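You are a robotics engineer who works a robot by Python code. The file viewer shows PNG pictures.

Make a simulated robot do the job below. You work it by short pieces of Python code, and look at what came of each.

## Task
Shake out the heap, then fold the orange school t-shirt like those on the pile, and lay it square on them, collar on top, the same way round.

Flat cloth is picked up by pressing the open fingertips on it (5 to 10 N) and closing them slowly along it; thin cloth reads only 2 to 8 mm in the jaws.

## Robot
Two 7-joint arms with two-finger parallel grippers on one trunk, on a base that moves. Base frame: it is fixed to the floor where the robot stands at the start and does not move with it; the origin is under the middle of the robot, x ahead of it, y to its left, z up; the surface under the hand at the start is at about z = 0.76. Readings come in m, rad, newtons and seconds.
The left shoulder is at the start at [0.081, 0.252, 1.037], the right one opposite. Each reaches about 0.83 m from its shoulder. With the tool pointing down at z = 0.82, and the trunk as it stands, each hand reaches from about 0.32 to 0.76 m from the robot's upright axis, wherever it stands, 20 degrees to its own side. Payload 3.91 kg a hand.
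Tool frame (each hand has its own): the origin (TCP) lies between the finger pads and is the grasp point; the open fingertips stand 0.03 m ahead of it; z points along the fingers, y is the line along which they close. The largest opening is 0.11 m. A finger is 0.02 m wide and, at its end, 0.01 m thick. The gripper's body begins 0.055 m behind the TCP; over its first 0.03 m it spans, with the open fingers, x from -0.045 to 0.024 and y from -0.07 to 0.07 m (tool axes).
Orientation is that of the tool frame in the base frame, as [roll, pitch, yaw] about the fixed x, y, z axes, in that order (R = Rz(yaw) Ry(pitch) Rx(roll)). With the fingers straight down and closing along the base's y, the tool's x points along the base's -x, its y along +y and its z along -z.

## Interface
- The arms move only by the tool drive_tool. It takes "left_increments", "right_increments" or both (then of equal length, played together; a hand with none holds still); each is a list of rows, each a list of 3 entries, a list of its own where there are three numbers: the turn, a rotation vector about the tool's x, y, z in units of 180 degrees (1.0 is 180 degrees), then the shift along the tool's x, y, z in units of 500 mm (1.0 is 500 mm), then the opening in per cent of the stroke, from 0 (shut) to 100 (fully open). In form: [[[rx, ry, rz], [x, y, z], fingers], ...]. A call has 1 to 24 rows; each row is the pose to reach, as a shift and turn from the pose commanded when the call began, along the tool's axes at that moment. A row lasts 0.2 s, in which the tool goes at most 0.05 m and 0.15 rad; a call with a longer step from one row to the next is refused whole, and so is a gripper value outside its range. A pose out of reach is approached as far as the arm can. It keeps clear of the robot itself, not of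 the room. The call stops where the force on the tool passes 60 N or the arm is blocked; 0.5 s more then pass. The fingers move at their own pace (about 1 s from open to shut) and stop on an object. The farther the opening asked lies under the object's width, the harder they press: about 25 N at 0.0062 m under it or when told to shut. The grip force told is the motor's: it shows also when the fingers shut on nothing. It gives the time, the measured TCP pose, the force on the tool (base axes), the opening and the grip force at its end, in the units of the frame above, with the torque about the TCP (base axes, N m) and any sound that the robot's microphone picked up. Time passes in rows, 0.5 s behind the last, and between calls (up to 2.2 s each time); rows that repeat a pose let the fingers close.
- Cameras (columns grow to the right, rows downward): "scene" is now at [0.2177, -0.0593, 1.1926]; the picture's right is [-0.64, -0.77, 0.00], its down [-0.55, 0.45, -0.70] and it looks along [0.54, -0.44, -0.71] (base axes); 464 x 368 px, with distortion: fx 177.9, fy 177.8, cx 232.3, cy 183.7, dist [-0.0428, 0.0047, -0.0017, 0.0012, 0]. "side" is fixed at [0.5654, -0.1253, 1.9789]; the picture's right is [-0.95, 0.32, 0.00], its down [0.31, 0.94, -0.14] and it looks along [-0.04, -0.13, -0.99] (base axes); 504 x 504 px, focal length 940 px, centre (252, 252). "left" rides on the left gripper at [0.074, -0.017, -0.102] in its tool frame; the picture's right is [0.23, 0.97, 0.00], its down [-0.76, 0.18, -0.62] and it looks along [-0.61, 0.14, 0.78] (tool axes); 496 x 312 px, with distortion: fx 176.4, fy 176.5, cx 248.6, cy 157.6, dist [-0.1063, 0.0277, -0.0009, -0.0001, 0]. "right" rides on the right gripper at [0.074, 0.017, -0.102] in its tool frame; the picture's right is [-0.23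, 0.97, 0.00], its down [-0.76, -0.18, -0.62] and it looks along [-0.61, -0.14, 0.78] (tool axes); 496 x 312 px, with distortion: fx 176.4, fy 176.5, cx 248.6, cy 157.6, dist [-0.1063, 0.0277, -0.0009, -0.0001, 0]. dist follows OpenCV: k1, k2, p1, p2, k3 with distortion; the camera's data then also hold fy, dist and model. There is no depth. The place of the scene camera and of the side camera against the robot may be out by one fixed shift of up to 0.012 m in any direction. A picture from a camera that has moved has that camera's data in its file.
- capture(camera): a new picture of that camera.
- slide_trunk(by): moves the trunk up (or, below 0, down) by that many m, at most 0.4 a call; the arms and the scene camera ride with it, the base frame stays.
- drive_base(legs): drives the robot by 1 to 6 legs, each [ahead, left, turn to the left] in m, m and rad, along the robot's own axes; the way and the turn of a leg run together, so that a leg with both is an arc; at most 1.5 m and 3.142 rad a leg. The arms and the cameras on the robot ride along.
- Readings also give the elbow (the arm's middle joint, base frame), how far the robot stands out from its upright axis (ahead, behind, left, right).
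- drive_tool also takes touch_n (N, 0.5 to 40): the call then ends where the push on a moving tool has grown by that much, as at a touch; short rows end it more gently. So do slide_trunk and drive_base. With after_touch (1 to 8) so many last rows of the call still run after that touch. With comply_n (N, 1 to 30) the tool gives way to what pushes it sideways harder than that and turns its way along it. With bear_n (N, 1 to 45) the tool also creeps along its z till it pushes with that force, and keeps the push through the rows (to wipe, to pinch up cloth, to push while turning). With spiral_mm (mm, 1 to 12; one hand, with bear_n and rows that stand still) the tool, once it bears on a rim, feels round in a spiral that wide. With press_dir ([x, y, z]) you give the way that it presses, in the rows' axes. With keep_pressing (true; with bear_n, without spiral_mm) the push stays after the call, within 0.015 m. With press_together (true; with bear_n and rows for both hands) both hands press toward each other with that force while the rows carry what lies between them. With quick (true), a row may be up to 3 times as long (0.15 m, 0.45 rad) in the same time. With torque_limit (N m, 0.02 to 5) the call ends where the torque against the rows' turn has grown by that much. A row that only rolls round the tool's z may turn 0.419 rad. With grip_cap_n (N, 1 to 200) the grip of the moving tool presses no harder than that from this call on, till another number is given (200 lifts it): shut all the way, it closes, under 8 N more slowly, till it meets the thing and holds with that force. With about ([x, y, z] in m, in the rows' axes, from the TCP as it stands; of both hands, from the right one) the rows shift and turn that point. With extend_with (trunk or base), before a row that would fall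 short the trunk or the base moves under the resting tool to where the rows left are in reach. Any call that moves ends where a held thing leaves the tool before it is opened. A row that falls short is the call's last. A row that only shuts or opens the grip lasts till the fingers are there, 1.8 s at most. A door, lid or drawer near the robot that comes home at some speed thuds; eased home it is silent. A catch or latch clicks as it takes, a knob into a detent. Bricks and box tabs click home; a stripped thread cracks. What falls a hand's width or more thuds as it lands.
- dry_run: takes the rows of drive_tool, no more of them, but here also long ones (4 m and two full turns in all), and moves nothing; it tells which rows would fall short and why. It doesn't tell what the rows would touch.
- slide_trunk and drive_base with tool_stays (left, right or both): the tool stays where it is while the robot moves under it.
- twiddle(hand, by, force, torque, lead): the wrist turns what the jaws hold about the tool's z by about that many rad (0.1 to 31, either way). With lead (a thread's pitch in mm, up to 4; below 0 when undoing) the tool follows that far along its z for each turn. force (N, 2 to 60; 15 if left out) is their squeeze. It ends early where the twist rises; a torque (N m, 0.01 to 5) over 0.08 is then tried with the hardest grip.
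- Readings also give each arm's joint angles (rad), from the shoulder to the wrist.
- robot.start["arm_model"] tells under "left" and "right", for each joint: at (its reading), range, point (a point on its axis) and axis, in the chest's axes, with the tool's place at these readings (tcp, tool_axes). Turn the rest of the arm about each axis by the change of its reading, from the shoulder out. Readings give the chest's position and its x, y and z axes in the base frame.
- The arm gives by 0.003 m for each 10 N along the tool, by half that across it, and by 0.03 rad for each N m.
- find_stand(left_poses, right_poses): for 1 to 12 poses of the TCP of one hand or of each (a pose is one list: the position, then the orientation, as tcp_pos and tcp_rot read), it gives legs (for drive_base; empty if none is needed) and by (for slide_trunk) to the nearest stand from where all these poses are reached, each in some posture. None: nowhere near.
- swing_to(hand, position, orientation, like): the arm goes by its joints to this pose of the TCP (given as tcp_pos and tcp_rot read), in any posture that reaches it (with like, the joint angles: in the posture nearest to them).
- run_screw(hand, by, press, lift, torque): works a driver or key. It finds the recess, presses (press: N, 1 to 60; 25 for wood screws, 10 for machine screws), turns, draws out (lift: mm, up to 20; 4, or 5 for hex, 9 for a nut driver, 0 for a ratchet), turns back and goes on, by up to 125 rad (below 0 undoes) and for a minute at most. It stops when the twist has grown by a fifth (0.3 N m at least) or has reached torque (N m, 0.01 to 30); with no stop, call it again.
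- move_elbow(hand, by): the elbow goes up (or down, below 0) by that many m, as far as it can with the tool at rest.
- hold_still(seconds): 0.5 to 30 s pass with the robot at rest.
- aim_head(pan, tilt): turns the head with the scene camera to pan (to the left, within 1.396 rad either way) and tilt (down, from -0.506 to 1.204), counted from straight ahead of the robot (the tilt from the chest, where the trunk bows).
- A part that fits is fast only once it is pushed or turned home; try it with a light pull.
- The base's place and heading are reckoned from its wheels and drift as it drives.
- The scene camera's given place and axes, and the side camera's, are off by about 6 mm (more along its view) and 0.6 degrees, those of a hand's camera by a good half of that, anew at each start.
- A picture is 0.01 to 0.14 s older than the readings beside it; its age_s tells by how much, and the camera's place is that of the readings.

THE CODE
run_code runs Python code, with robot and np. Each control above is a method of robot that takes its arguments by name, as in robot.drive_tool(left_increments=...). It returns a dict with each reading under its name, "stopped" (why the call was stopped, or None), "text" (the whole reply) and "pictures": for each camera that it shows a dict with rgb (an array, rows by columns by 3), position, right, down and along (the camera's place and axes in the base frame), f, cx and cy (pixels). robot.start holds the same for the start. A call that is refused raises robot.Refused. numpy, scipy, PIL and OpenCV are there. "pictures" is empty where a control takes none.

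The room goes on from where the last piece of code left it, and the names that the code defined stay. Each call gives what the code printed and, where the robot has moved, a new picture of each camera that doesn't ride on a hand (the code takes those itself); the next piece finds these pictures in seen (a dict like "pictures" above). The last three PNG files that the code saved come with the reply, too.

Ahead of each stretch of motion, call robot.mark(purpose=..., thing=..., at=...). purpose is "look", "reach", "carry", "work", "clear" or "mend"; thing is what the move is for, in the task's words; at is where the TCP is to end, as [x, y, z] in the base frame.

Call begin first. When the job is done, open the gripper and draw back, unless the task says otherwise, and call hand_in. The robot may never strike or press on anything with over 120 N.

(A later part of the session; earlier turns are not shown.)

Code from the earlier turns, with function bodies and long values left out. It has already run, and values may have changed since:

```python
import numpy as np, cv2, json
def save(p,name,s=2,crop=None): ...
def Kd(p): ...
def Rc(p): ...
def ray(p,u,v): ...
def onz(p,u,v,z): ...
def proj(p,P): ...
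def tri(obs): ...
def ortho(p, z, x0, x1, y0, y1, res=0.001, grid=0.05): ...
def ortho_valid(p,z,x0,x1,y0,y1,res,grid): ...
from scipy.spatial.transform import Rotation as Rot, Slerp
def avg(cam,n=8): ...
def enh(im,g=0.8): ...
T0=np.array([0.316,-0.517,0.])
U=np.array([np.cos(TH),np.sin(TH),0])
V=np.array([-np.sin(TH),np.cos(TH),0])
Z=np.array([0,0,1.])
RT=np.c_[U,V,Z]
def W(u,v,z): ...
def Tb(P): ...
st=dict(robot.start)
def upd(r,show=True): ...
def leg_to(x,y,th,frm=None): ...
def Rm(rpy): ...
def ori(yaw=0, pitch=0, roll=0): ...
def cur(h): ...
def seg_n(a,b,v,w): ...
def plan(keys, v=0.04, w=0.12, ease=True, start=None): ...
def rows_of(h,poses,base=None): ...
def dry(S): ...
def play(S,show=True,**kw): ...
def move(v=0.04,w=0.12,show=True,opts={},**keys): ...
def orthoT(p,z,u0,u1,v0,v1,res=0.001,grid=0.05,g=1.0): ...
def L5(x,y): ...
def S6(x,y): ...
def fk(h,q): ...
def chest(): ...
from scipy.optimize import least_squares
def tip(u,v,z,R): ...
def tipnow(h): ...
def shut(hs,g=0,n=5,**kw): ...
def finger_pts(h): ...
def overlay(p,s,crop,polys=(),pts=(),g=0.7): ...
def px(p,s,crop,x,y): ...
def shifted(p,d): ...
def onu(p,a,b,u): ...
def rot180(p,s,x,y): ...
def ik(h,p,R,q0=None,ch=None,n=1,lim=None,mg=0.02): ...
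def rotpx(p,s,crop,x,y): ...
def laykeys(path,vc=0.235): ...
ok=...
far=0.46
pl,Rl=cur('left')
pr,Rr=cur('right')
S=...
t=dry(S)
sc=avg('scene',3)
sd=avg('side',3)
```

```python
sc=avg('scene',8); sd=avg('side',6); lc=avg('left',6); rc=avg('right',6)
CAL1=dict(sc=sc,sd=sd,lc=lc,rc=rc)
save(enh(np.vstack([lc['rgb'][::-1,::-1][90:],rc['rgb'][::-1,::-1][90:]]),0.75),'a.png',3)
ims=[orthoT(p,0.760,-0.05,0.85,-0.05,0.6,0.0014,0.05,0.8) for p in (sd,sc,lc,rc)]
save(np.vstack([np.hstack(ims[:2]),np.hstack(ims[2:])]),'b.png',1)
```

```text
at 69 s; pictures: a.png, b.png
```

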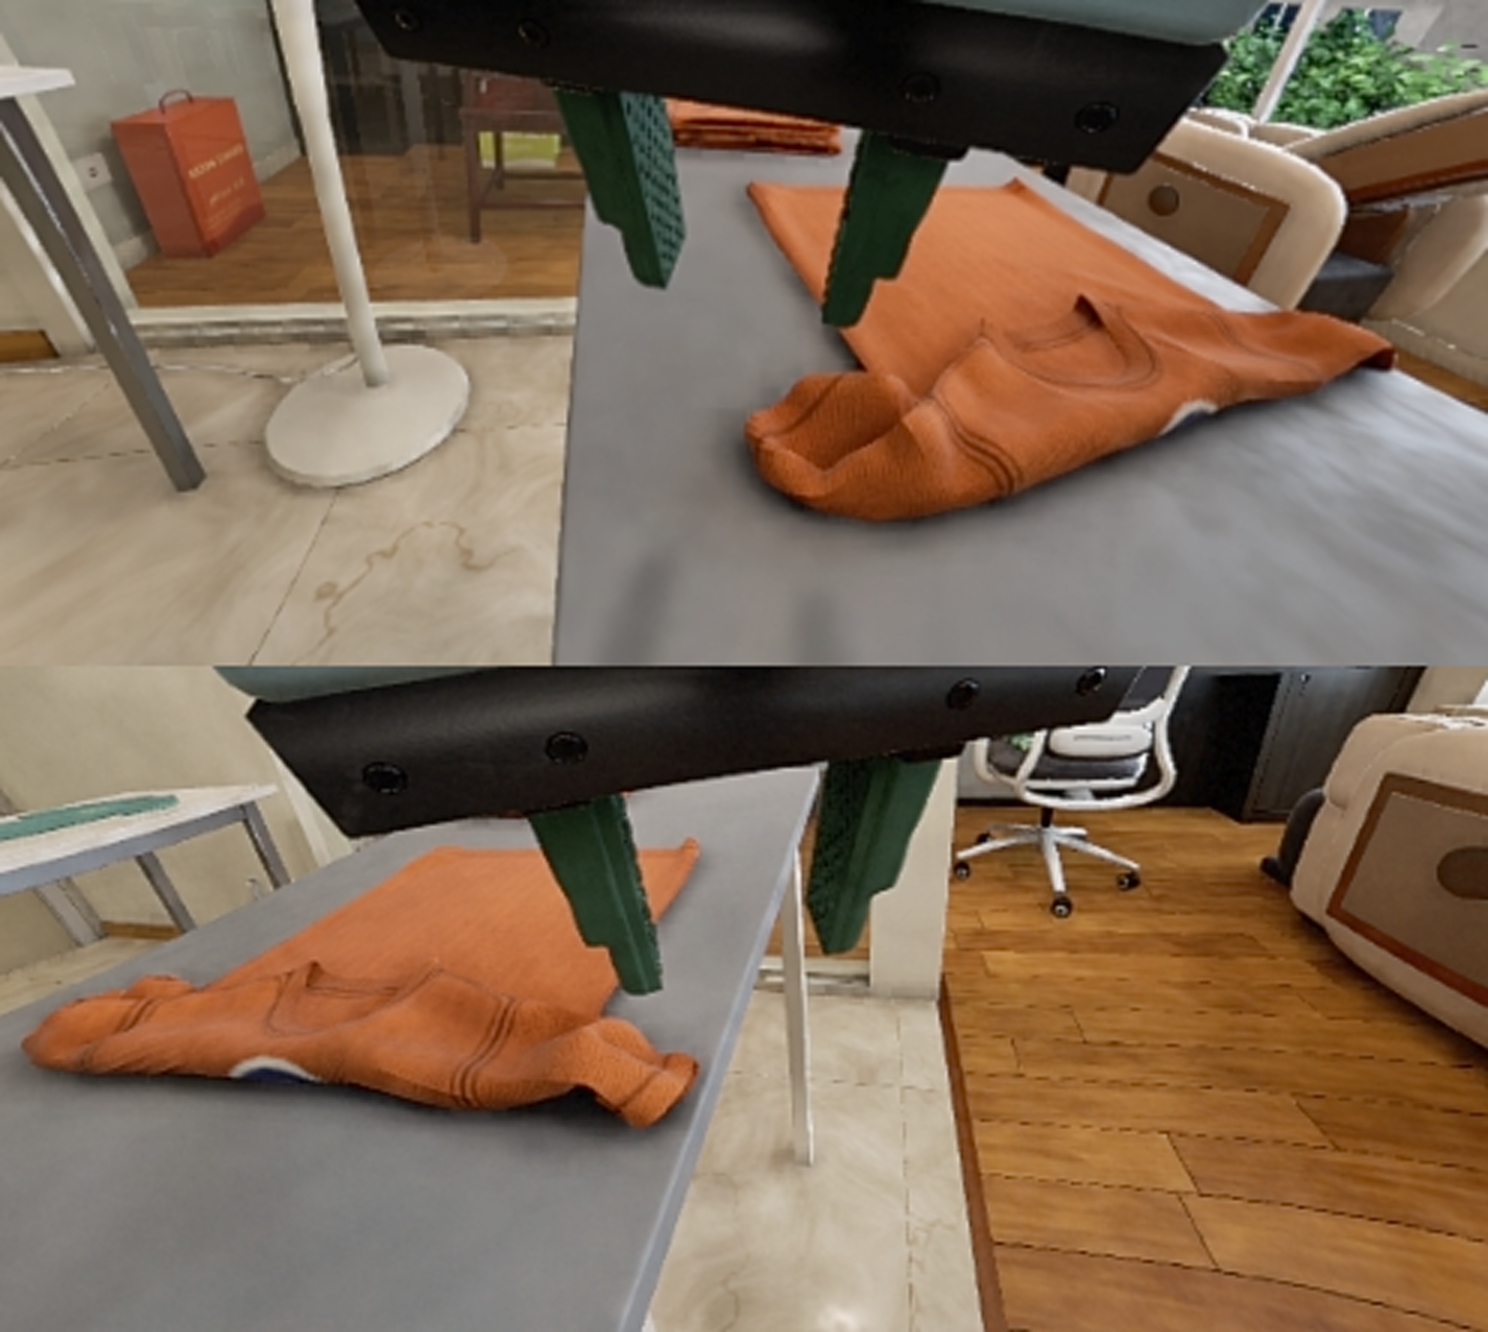

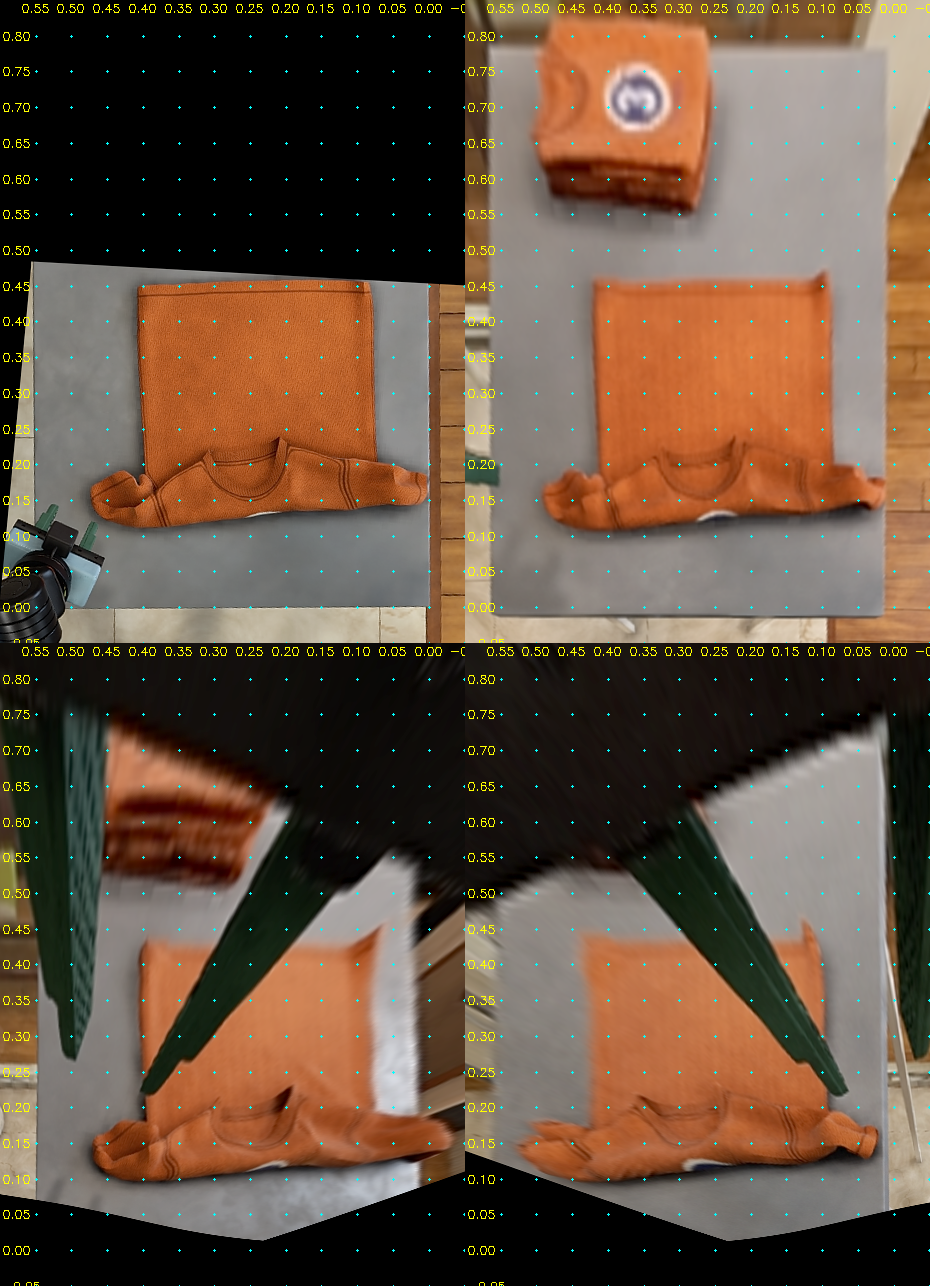

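```python
def RL3(x,y): return rotpx(lc,3,(0,90),x,y)
def RR3(x,y): return rotpx(rc,3,(0,90),x,y-666)
def OS(c,r,u1=0.52+0.016,v1=0.58,res=0.0006,z=0.762,p=None):
    p=p or sd; uv=proj(p,W(u1-r*res,v1-c*res,z))[0]; return (p,uv[0],uv[1])
def SC5(x,y): return px(sc,5,(120,100),x,y)
feat={'neckR':dict(sd=OS(617,495),lc=RL3(1080,295),rc=RR3(437,965),sc=SC5(660,368)),
 'neckL':dict(sd=OS(453,527),lc=RL3(983,320),rc=RR3(315,960),sc=SC5(488,388)),
 'hemL':dict(sd=OS(289,146),lc=RL3(750,184),rc=RR3(435,848),sc=SC5(378,143)),
 'hemR':dict(sd=OS(820,135),lc=RL3(1018,178),rc=RR3(693,838),sc=SC5(805,132)),
 'seamLtop':dict(sd=OS(328,622),lc=RL3(925,400),sc=SC5(347,463)),
 'seamRtop':dict(sd=OS(768,548),rc=RR3(510,1000),sc=SC5(818,408)),
 'collarFront':dict(sd=OS(550,642),lc=RL3(1115,390),rc=RR3(290,1037),sc=SC5(590,490)),
 'shoulderL':dict(sd=OS(440,553),lc=RL3(985,340),sc=SC5(470,405)),
 'shoulderR':dict(sd=OS(638,518),lc=RL3(1118,306),rc=RR3(440,972),sc=SC5(685,381))}
names=list(feat); cams=['lc','rc','sc']
def adj(p,x):
    q=dict(p); q['position']=np.array(p['position'])+RT@x[:3]; Rr=Rot.from_rotvec(RT@x[3:6]).as_matrix()
    for k in('right','down','along'): q[k]=Rr@np.array(p[k])
    return q
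P0=np.array([onz(*feat[n]['sd'],0.77) for n in names])
def res(x):
    C={'sd':sd}; out=[]
    for i,c in enumerate(cams):
        y=x[6*i:6*i+6]; C[c]=adj(CAL1[c],y); out+=list(y[:2]/0.03)+[y[2]/(0.01 if c=='sc' else 0.003)]+list(y[3:]/(0.012))
    P=x[18:].reshape(-1,3)
    for n,p in zip(names,P):
        for c,o in feat[n].items(): out+=list((proj(C[c],p)[0]-o[1:])/0.8)
    out.append((P[names.index('hemL')][2]-0.764)/0.002)
    for uv,zz in (((110,260),0),((349,260),1)):
        out+=list((proj(C['sc'],onz(sd,*[(381.5,463),(335,48)][zz],0.758))[0]-uv)/1.0)
    return np.array(out)
s=least_squares(res,np.r_[np.zeros(18),P0.ravel()],loss='soft_l1')
print(s.x[:18].reshape(3,6)); print(np.abs(s.fun).max(),np.sqrt(np.mean(s.fun**2)))
for n,p in zip(names,s.x[18:].reshape(-1,3)): print(n,Tb(p))
save(overlay(sd,5,(240,370,390,504),finger_pts('left')),'a.png',1)
```

```text
[[ 0.0121 -0.0006  0.0034  0.0027 -0.0056  0.0161]
 [ 0.0146 -0.0226  0.0016  0.0001 -0.0044  0.0006]
 [ 0.0133 -0.0159  0.002   0.0014  0.015   0.0058]]
6.816966072400739 1.1495492214166805
neckR [0.2382 0.2107 0.7686]
neckL [0.2192 0.3095 0.7734]
hemL [0.4477 0.4063 0.7644]
hemR [0.4527 0.0911 0.7721]
seamLtop [0.163  0.3837 0.774 ]
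seamRtop [0.2061 0.1225 0.7722]
collarFront [0.1546 0.2517 0.7676]
shoulderL [0.2041 0.3176 0.7712]
shoulderR [0.2246 0.1971 0.7709]
at 69 s; pictures: a.png
```

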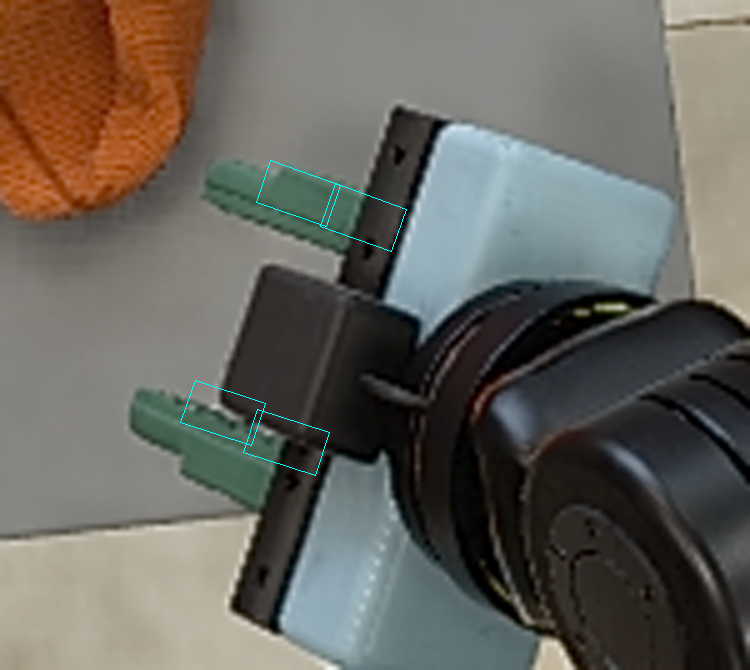

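```python
OFF={'left':np.array([0.012,0.0,0]),'right':np.array([0.012,-0.014,0])}   # top-camera frame = told + OFF
def tipS(h,u,v,z,R): 
    o=OFF[h]; return tip(u-o[0],v-o[1],z-o[2],R)
def tilt(R,axis,deg): return Rot.from_rotvec(np.array(axis)*np.radians(deg)).as_matrix()@R
def toward(R,az,deg):
    # lean so that the fingers point toward table azimuth az (deg) by deg
    d=np.cos(np.radians(az))*U+np.sin(np.radians(az))*V
    return tilt(R,np.cross(d,Z),deg)
RLp=toward(ori(-58),212,12); RRp=toward(ori(62),152,12)
print(Tb(T0+RLp[:,2]),Tb(T0+RRp[:,2]))
for h,R,(u,v) in (('left',RLp,(0.182,0.349)),('right',RRp,(0.208,0.152))):
    for z in (0.87,0.766):
        print(h,z,ik(h,tipS(h,u,v,z,R),R,q0=[2.3,0.6,-1.3,1.8,-1.5,1.5,-2.8],lim={1:(-0.15,1.5)}))
qn=ik('right',tipS('right',0.19,0.13,0.87,RRp),RRp,q0=[2.3,0.6,-1.3,1.8,-1.5,1.5,-2.8],lim={1:(-0.15,1.5)})[1]
q0=np.array(st['right_joint angles']); c,Rch=chest()
for f in np.linspace(0,1,9):
    p,R,pts=fk('right',q0+(qn-q0)*f); print(round(f,2),Tb(c+Rch@p),Tb(c+Rch@pts[3]))
```

```text
[-0.1763 -0.1102 -0.9781] [-0.1836  0.0976 -0.9781]
left 0.87 (np.float64(0.0), array([ 2.16,  0.43, -1.43,  1.61, -1.36,  1.67, -2.94]))
left 0.766 (np.float64(0.0), array([ 1.97,  0.43, -1.48,  1.61, -1.54,  1.56, -2.98]))
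right 0.87 (np.float64(0.0226), array([ 1.94,  0.45, -1.1 ,  1.61, -1.57,  1.93, -2.98]))
right 0.766 (np.float64(0.0309), array([ 2.  ,  0.52, -1.51,  1.65, -1.57,  1.55, -2.98]))
0.0 [ 0.1002 -0.0297  0.9004] [-0.1857 -0.2978  1.0607]
0.12 [ 0.1    -0.0974  0.8938] [-0.2256 -0.3038  1.0329]
0.25 [ 0.0948 -0.1325  0.8727] [-0.2441 -0.3009  0.9871]
0.38 [ 0.098  -0.1297  0.8447] [-0.2349 -0.2886  0.9353]
0.5 [ 0.1139 -0.0926  0.8232] [-0.1978 -0.2669  0.8911]
0.62 [ 0.1365 -0.0322  0.8192] [-0.1391 -0.2367  0.867 ]
0.75 [0.1563 0.0369 0.8345] [-0.0697 -0.1989  0.8711]
0.88 [0.1681 0.1    0.8637] [-0.003  -0.1554  0.9059]
1.0 [0.1736 0.1465 0.9012] [ 0.048  -0.1079  0.9675]
at 69 s; pictures: none, as the robot has not moved
```

```python
RRp=toward(ori(-108),162,12); RLp=toward(ori(-55),215,12)
for z in (0.766,0.92):
    e,qn=ik('right',tipS('right',0.2,0.14,z,RRp),RRp,q0=[2.3,0.6,-1.3,1.8,-1.5,1.5,0],lim={1:(-0.15,1.5)}); print(e,qn)
for f in np.linspace(0,1,9):
    p,R,pts=fk('right',q0+(qn-q0)*f); print(round(f,2),Tb(c+Rch@p),Tb(c+Rch@pts[3]))
Re=toward(ori(-80),0,15)
print(ik('right',tipS('right',0.03,0.15,0.77,Re),Re,q0=qn))
Re=toward(ori(-75),0,15)
print(ik('left',tipS('left',0.03,0.33,0.77,Re),Re))
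```

```text
0.0 [ 2.02  0.52 -1.53  1.57 -1.49  1.58 -0.21]
0.0 [ 2.24  0.5  -1.4   1.54 -1.29  1.82 -0.16]
0.0 [ 0.1002 -0.0297  0.9004] [-0.1857 -0.2978  1.0607]
0.12 [ 0.1025 -0.0959  0.8941] [-0.2253 -0.3038  1.0326]
0.25 [ 0.1021 -0.1242  0.8732] [-0.2391 -0.3005  0.9851]
0.38 [ 0.1131 -0.1099  0.8487] [-0.2204 -0.2873  0.9343]
0.5 [ 0.1357 -0.0599  0.8365] [-0.1714 -0.2644  0.8979]
0.62 [0.1599 0.0094 0.8449] [-0.1026 -0.2329  0.8901]
0.75 [0.1759 0.0786 0.8701] [-0.0307 -0.1943  0.9182]
0.88 [0.1842 0.1301 0.9044] [ 0.0269 -0.1508  0.9801]
1.0 [0.1926 0.1535 0.947 ] [ 0.056  -0.1045  1.0664]
(np.float64(0.0051), array([ 1.94,  0.59, -1.6 ,  2.49, -2.03,  1.71,  0.13]))
(np.float64(0.0), array([ 2.09,  0.34, -1.72,  2.37, -1.97,  1.61, -2.4 ]))
at 69 s; pictures: none, as the robot has not moved
```

```python
def rpy(R): return [float(x) for x in Rot.from_matrix(R).as_euler('xyz')]
robot.mark(purpose='reach',thing='turned-over shoulders of the t-shirt',at=list(tipS('right',0.208,0.152,0.767,RRp)))
r=upd(robot.swing_to(hand='right',position=[float(x) for x in tipS('right',0.2,0.14,0.92,RRp)],orientation=rpy(RRp),like=[float(x) for x in qn]))
S=plan({'left':[(tipS('left',0.17,0.37,0.86,RLp),RLp,40),(tipS('left',0.181,0.349,0.805,RLp),RLp,40)],
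        'right':[(tipS('right',0.208,0.15,0.86,RRp),RRp,40),(tipS('right',0.211,0.153,0.805,RRp),RRp,40)]},v=0.035)
t=dry(S); print(len(S['left']),t)
if 'short' not in t:
    r=play(S)
    lc=avg('left',3); rc=avg('right',3); sd=avg('side',2); sc=avg('scene',2)
    save(enh(np.vstack([lc['rgb'][::-1,::-1][100:,90:410],rc['rgb'][::-1,::-1][100:,90:410]]),0.75),'a.png',3)
    ims=[orthoT(shifted(p,RT@OFF[h]),0.769,0.08,0.28,0.05,0.45,0.0004,0.02,0.8) for p,h in ((lc,'left'),(rc,'right'))]+[orthoT(CAL1['sd'],0.769,0.08,0.28,0.05,0.45,0.0004,0.02,0.8)]
    save(np.vstack(ims),'b.png',1)
```

```text
t 74.8 stopped None
left tab [0.1002 0.5    0.9004] F [0.3, 0.0, 0.8] gap 0.0428 gf 0.0 q [2.154, 1.161, -1.445, 2.47, -1.861, 1.339, -2.231]
right tab [0.1942 0.1518 0.9492] F [0.0, -0.2, -0.1] gap 0.0445 gf 0.0 q [2.224, 0.497, -1.377, 1.532, -1.306, 1.838, -0.159]
10 every row is in reach
t 77.2 stopped None
left tab [0.173  0.3524 0.8332] F [0.0, 0.0, 0.2] gap 0.0428 gf 0.0 q [2.089, 0.445, -1.532, 1.639, -1.428, 1.536, -2.913]
right tab [0.2049 0.1655 0.8335] F [0.1, -0.2, -0.2] gap 0.0445 gf 0.0 q [2.087, 0.471, -1.522, 1.51, -1.429, 1.632, -0.216]
at 77 s; pictures: scene, side, a.png, b.png
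```

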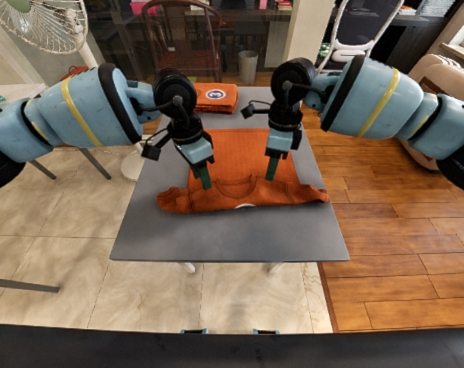

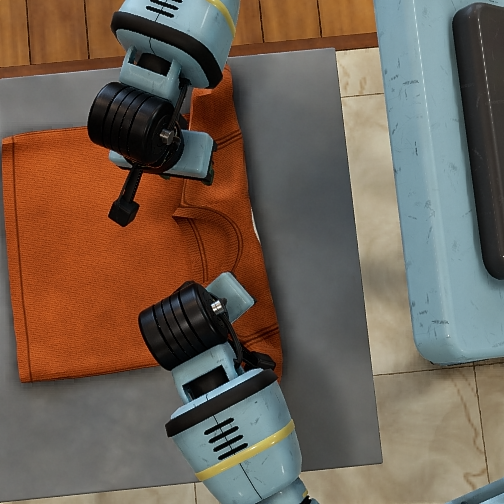

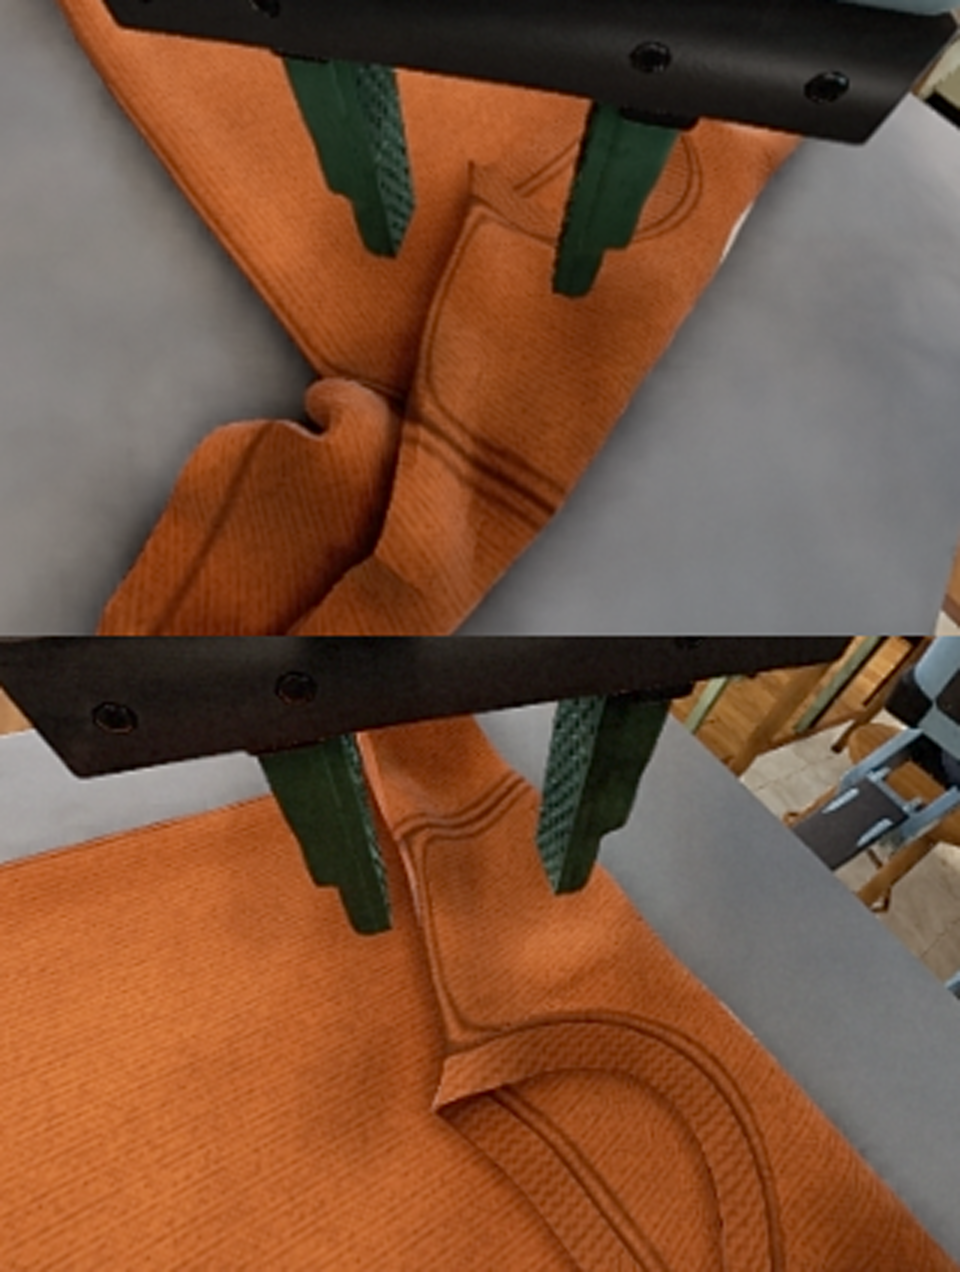

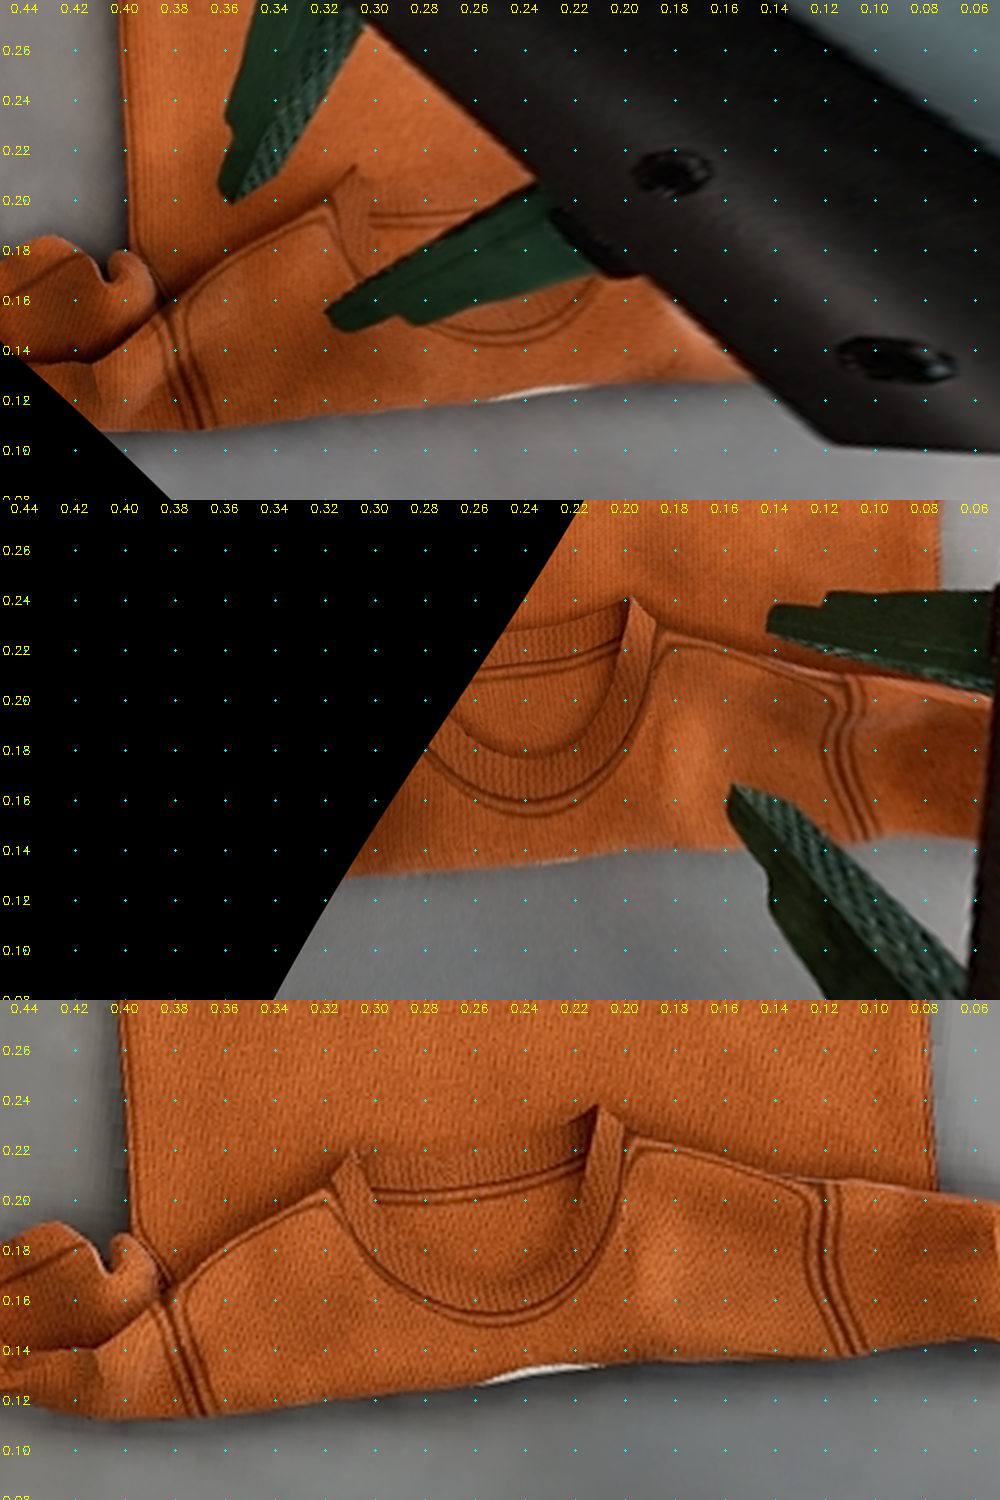

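```python
OFF={'left':np.array([0.016,0.0,0]),'right':np.array([0.010,-0.004,0])}
def tipSn(h): return tipnow(h)+OFF[h]
GL=(0.175,0.343); GR=(0.200,0.153)
r=move(left=[(tipS('left',*GL,0.778,RLp),RLp,40)],right=[(tipS('right',*GR,0.778,RRp),RRp,40)],v=0.015,show=False)
r=move(left=[(tipS('left',*GL,0.758,RLp),RLp,40)],right=[(tipS('right',*GR,0.758,RRp),RRp,40)],v=0.003,opts=dict(touch_n=2))
print(tipSn('left'),tipSn('right'))
lc=avg('left',2); rc=avg('right',2)
save(enh(np.vstack([lc['rgb'][::-1,::-1][100:260,130:370],rc['rgb'][::-1,::-1][100:260,130:370]]),0.75),'a.png',4)
```

```text
t 79.8 stopped stopped in row 6 (left hand): the force on the tool changed by as much as was asked; the commanded pose now lies on the row's line, as far along as the tool got
left tab [0.1648 0.3467 0.7978] F [-0.2, -0.4, 1.5] gap 0.0428 gf 0.0 q [2.033, 0.442, -1.562, 1.663, -1.492, 1.48, -2.89]
right tab [0.1957 0.1549 0.7978] F [0.2, -0.2, 0.0] gap 0.0445 gf 0.1 q [2.028, 0.511, -1.543, 1.557, -1.478, 1.574, -0.218]
[0.1759 0.3431 0.7684] [0.1997 0.1529 0.7685]
at 80 s; pictures: scene, side, a.png
```

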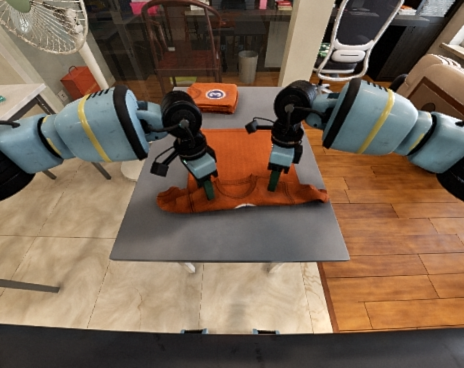

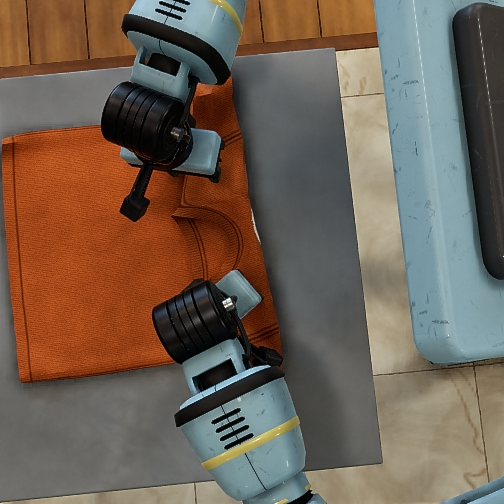

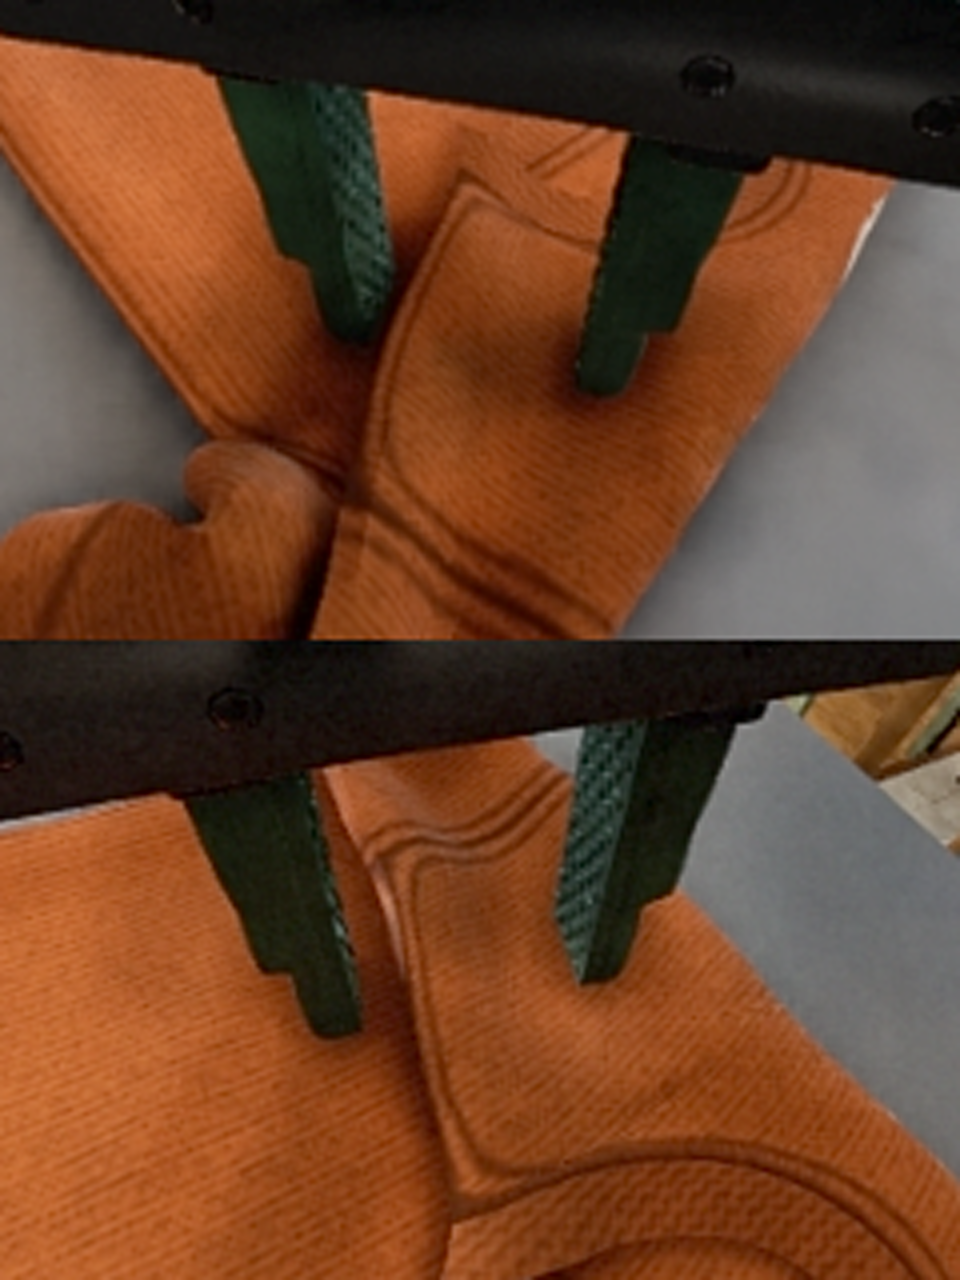

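```python
r=move(right=[(tipS('right',*GR,0.754,RRp),RRp,40)],v=0.003,opts=dict(touch_n=2))
print(tipSn('left'),tipSn('right'))
pl,Rl=cur('left'); pr,Rr=cur('right')
fr=[(30,0.0),(20,0.001),(10,0.002),(0,0.0025),(0,0.0025)]
S={'left':[(pl-d*Z,Rl,g) for g,d in fr],'right':[(pr-d*Z,Rr,g) for g,d in fr]}
r=play(S)
lc=avg('left',2); rc=avg('right',2)
save(enh(np.vstack([lc['rgb'][::-1,::-1][100:260,130:370],rc['rgb'][::-1,::-1][100:260,130:370]]),0.75),'a.png',4)
```

```text
t 81.2 stopped stopped in row 4 (right hand): the force on the tool changed by as much as was asked; the commanded pose now lies on the row's line, as far along as the tool got
left tab [0.1647 0.3466 0.798 ] F [0.1, -0.6, 1.1] gap 0.0428 gf 0.0 q [2.033, 0.442, -1.562, 1.663, -1.492, 1.482, -2.89]
right tab [0.1962 0.1551 0.7931] F [0.3, -0.3, 0.7] gap 0.0445 gf 0.1 q [2.021, 0.51, -1.546, 1.553, -1.485, 1.569, -0.22]
[0.1758 0.3431 0.7686] [0.2002 0.1531 0.7638]
t 87.5 stopped None
left tab [0.1646 0.3468 0.7955] F [-0.2, -0.5, 0.8] gap 0.0032 gf 3.4 q [2.028, 0.442, -1.564, 1.662, -1.497, 1.478, -2.892]
right tab [0.1959 0.1551 0.7908] F [0.2, 0.3, 0.6] gap 0.0025 gf 10.7 q [2.018, 0.51, -1.548, 1.552, -1.489, 1.566, -0.222]
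at 87 s; pictures: scene, side, a.png
```

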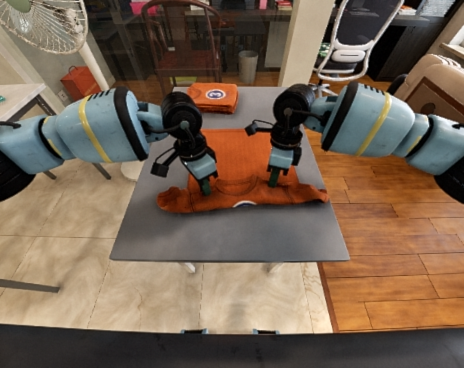

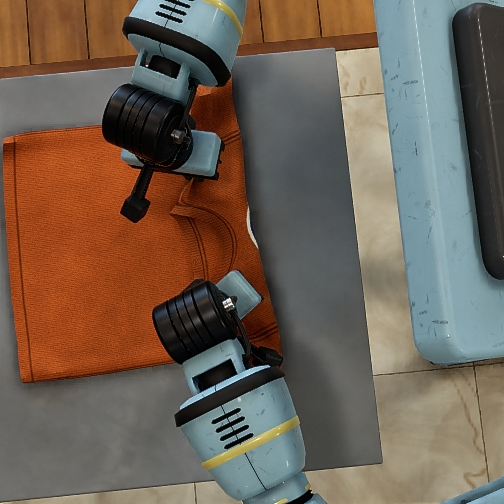

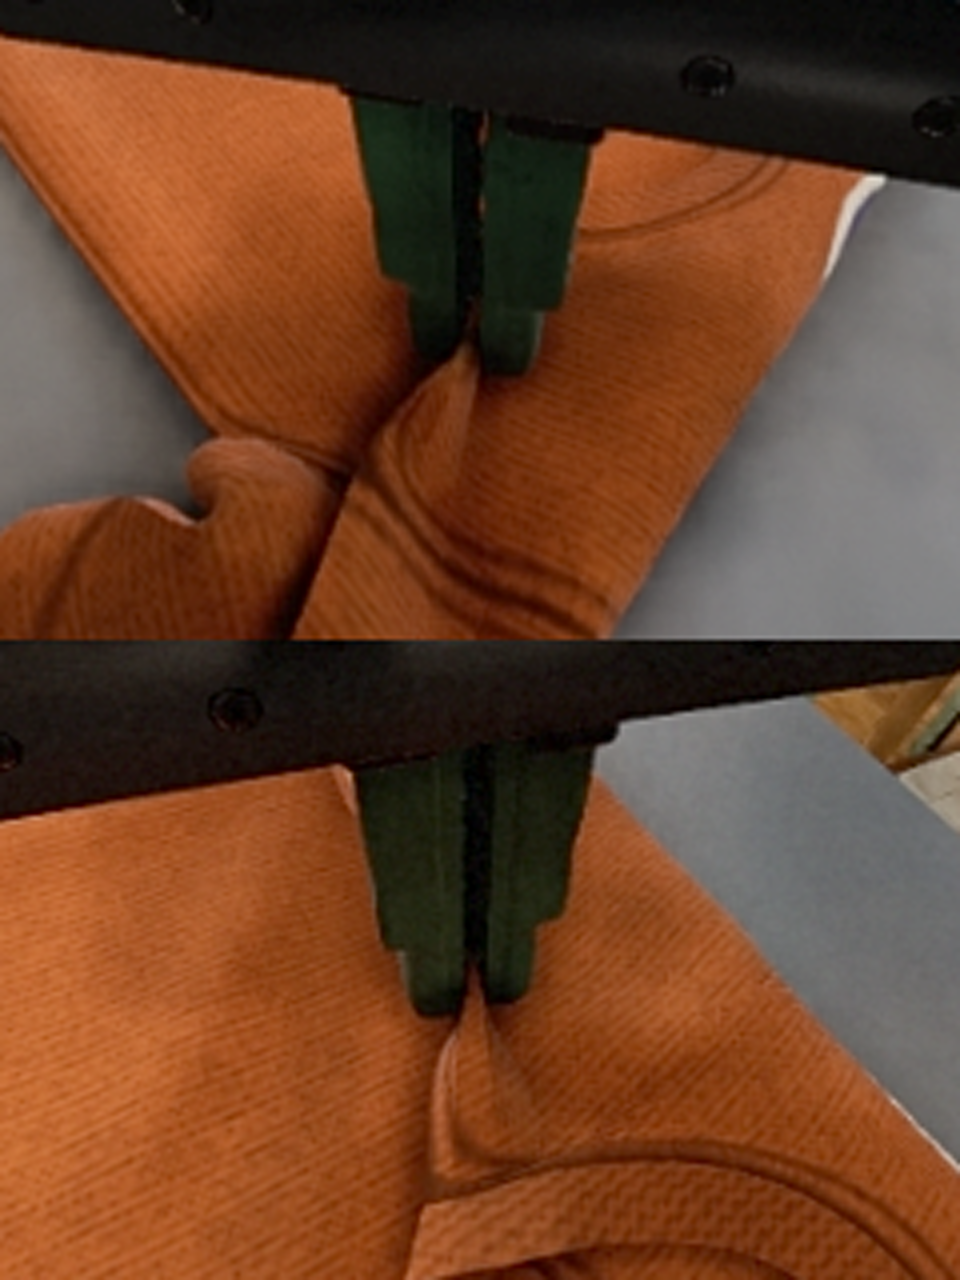

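```python
OFF['right'][2]=0.005
RLm=ori(-65); RRm=ori(-100)
RLe=toward(ori(-75),0,8); RRe=toward(ori(-92),0,8)
K1={'left':[(tipS('left',0.172,0.342,0.81,RLp),RLp,0),(tipS('left',0.135,0.335,0.865,RLm),RLm,0)],
    'right':[(tipS('right',0.195,0.151,0.81,RRp),RRp,0),(tipS('right',0.155,0.142,0.865,RRm),RRm,0)]}
K2={'left':[(tipS('left',0.07,0.328,0.825,RLe),RLe,0),(tipS('left',0.036,0.326,0.775,RLe),RLe,0)],
    'right':[(tipS('right',0.085,0.135,0.825,RRe),RRe,0),(tipS('right',0.05,0.132,0.775,RRe),RRe,0)]}
print(dry(plan({h:K1[h]+K2[h] for h in K1},v=0.025)))
S=plan(K1,v=0.025); t=dry(S); print(t)
if 'short' not in t:
    robot.mark(purpose='work',thing='spread the shoulders of the t-shirt flat',at=list(K2['left'][-1][0]))
    r=play(S)
    sc=avg('scene',2); save(enh(sc['rgb'],0.75),'a.png',5,(120,80,360,270))
    lc=avg('left',2); rc=avg('right',2)
    save(enh(np.vstack([lc['rgb'][::-1,::-1][100:,60:440],rc['rgb'][::-1,::-1][100:,60:440]]),0.75),'b.png',3)
```

```text
every row is in reach
every row is in reach
t 89.1 stopped None
left tab [0.1196 0.3346 0.8943] F [0.3, -0.2, 0.2] gap 0.0031 gf 2.7 q [2.222, 0.41, -1.499, 1.904, -1.482, 1.642, -2.772]
right tab [0.1456 0.1467 0.8891] F [0.3, -0.1, 0.1] gap 0.0025 gf 10.7 q [2.187, 0.62, -1.477, 1.93, -1.511, 1.672, -0.08]
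at 89 s; pictures: scene, side, a.png, b.png
```

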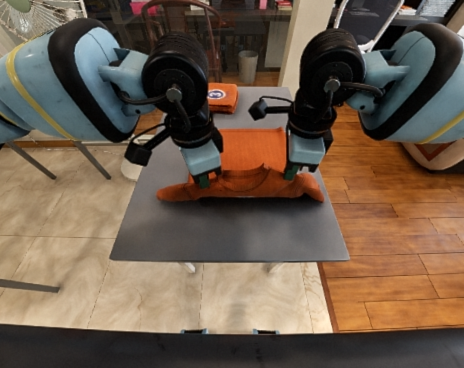

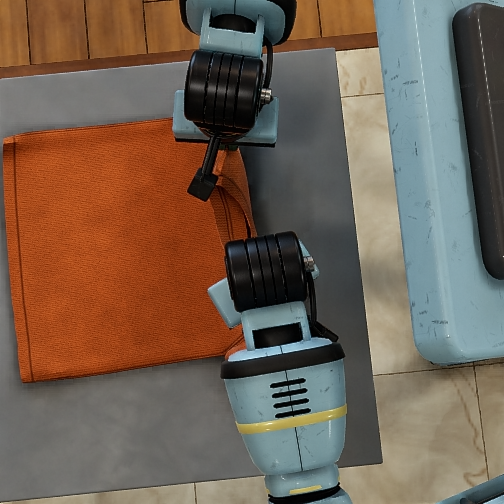

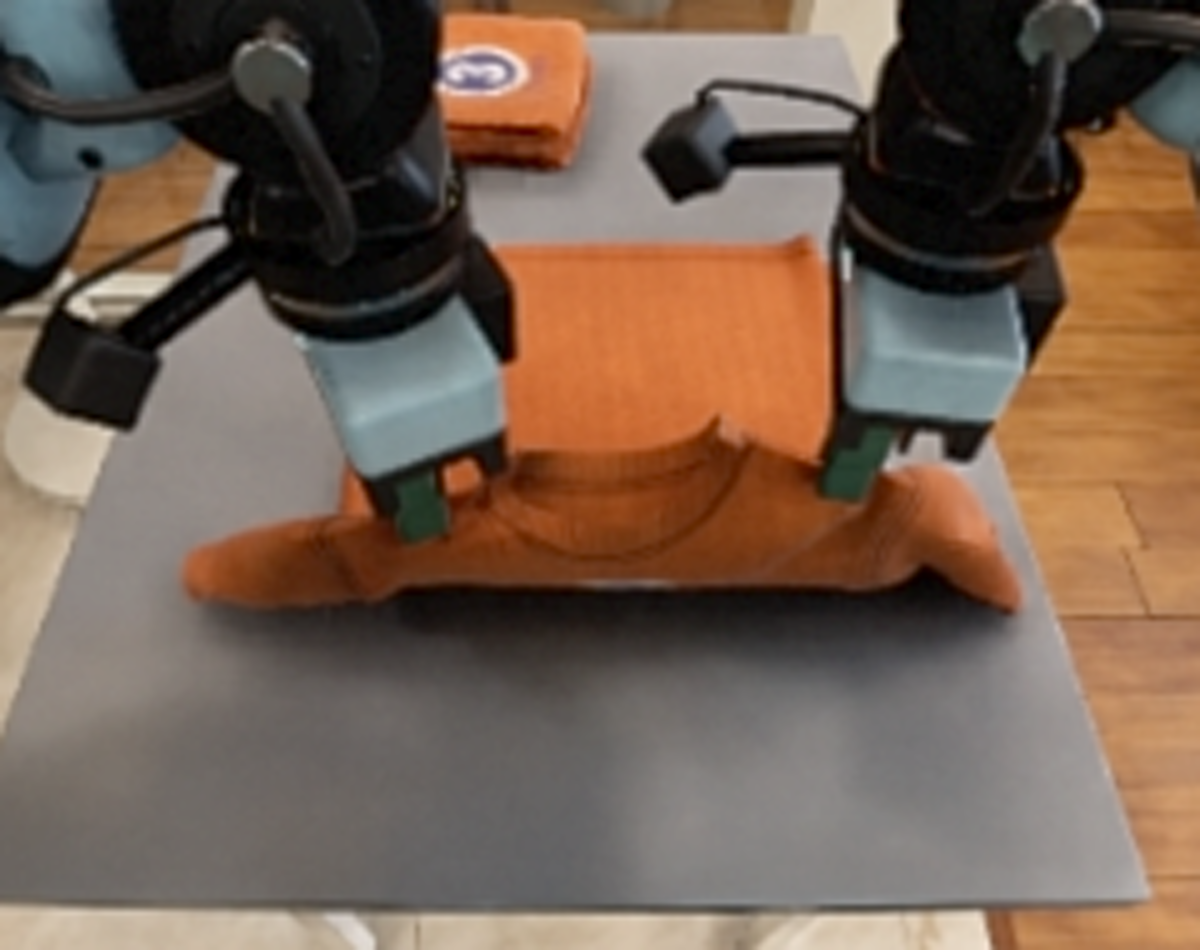

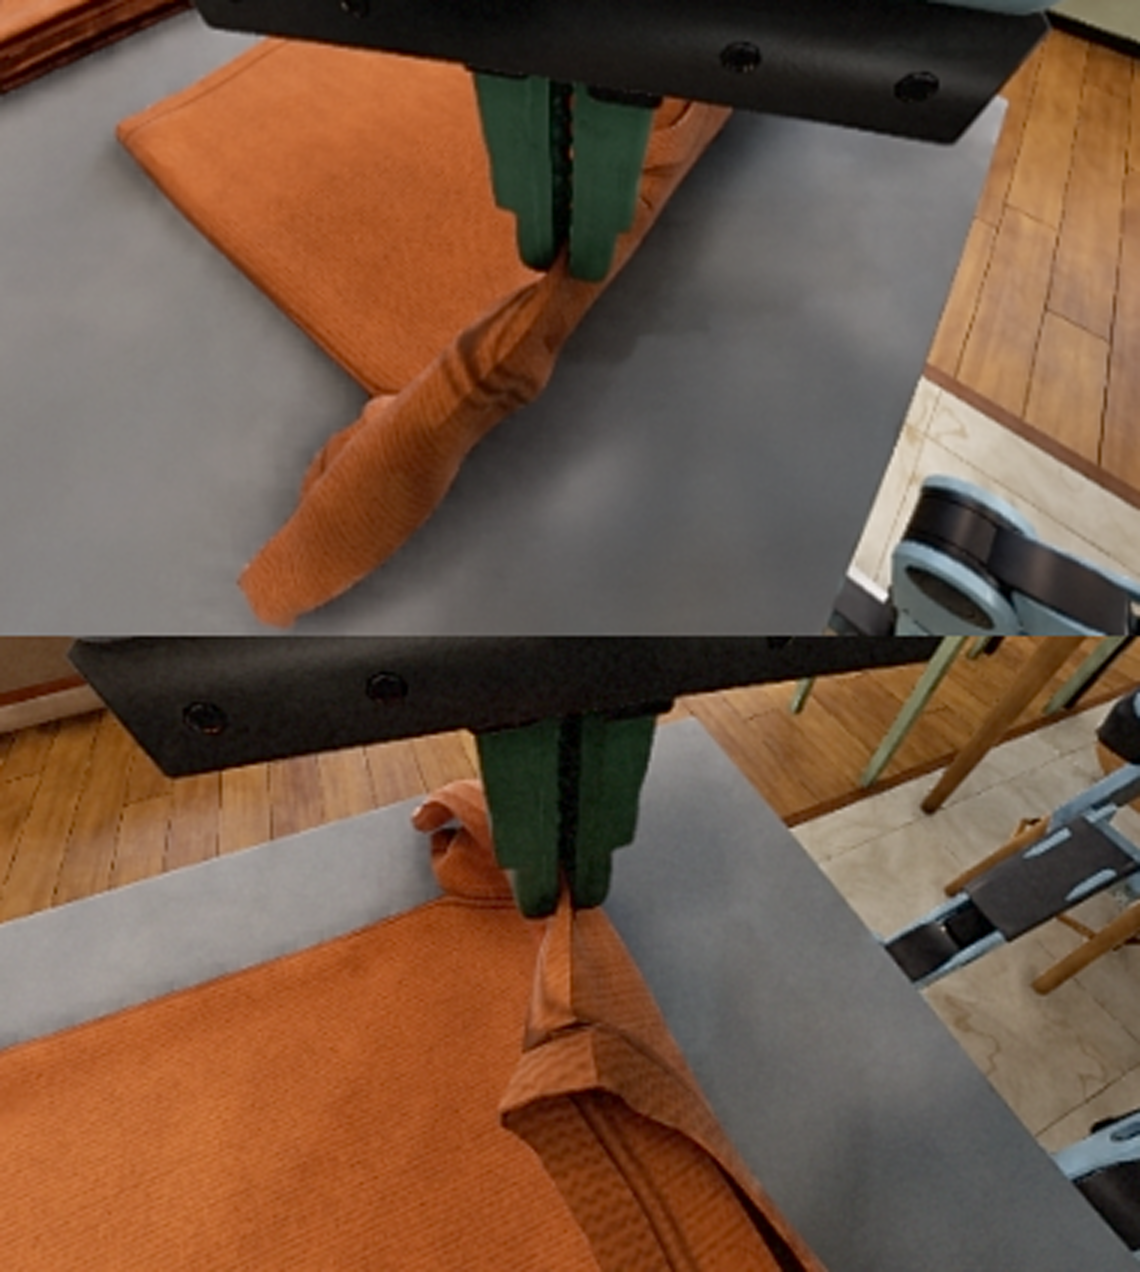

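```python
BACK1=avg('right',4)
S=plan(K2,v=0.02); r=play(S)
sc=avg('scene',2); save(enh(sc['rgb'],0.75),'a.png',5,(100,80,380,290))
lc=avg('left',2); rc=avg('right',2)
save(enh(np.vstack([lc['rgb'][::-1,::-1][100:,60:440],rc['rgb'][::-1,::-1][100:,60:440]]),0.75),'b.png',3)
save(ortho(BACK1,0.0,-1.5,1.5,-2.5,0.3,0.003,0.25),'c.png',1)
```

```text
t 91.6 stopped None
left tab [0.0149 0.3266 0.8052] F [0.3, -0.4, 0.2] gap 0.0031 gf 3.2 q [2.107, 0.361, -1.684, 2.299, -1.824, 1.557, -2.505]
right tab [0.0361 0.1359 0.8004] F [0.3, 0.1, 0.0] gap 0.0025 gf 10.9 q [2.042, 0.737, -1.642, 2.417, -1.88, 1.55, 0.152]
at 92 s; pictures: scene, side, a.png, b.png, c.png
```

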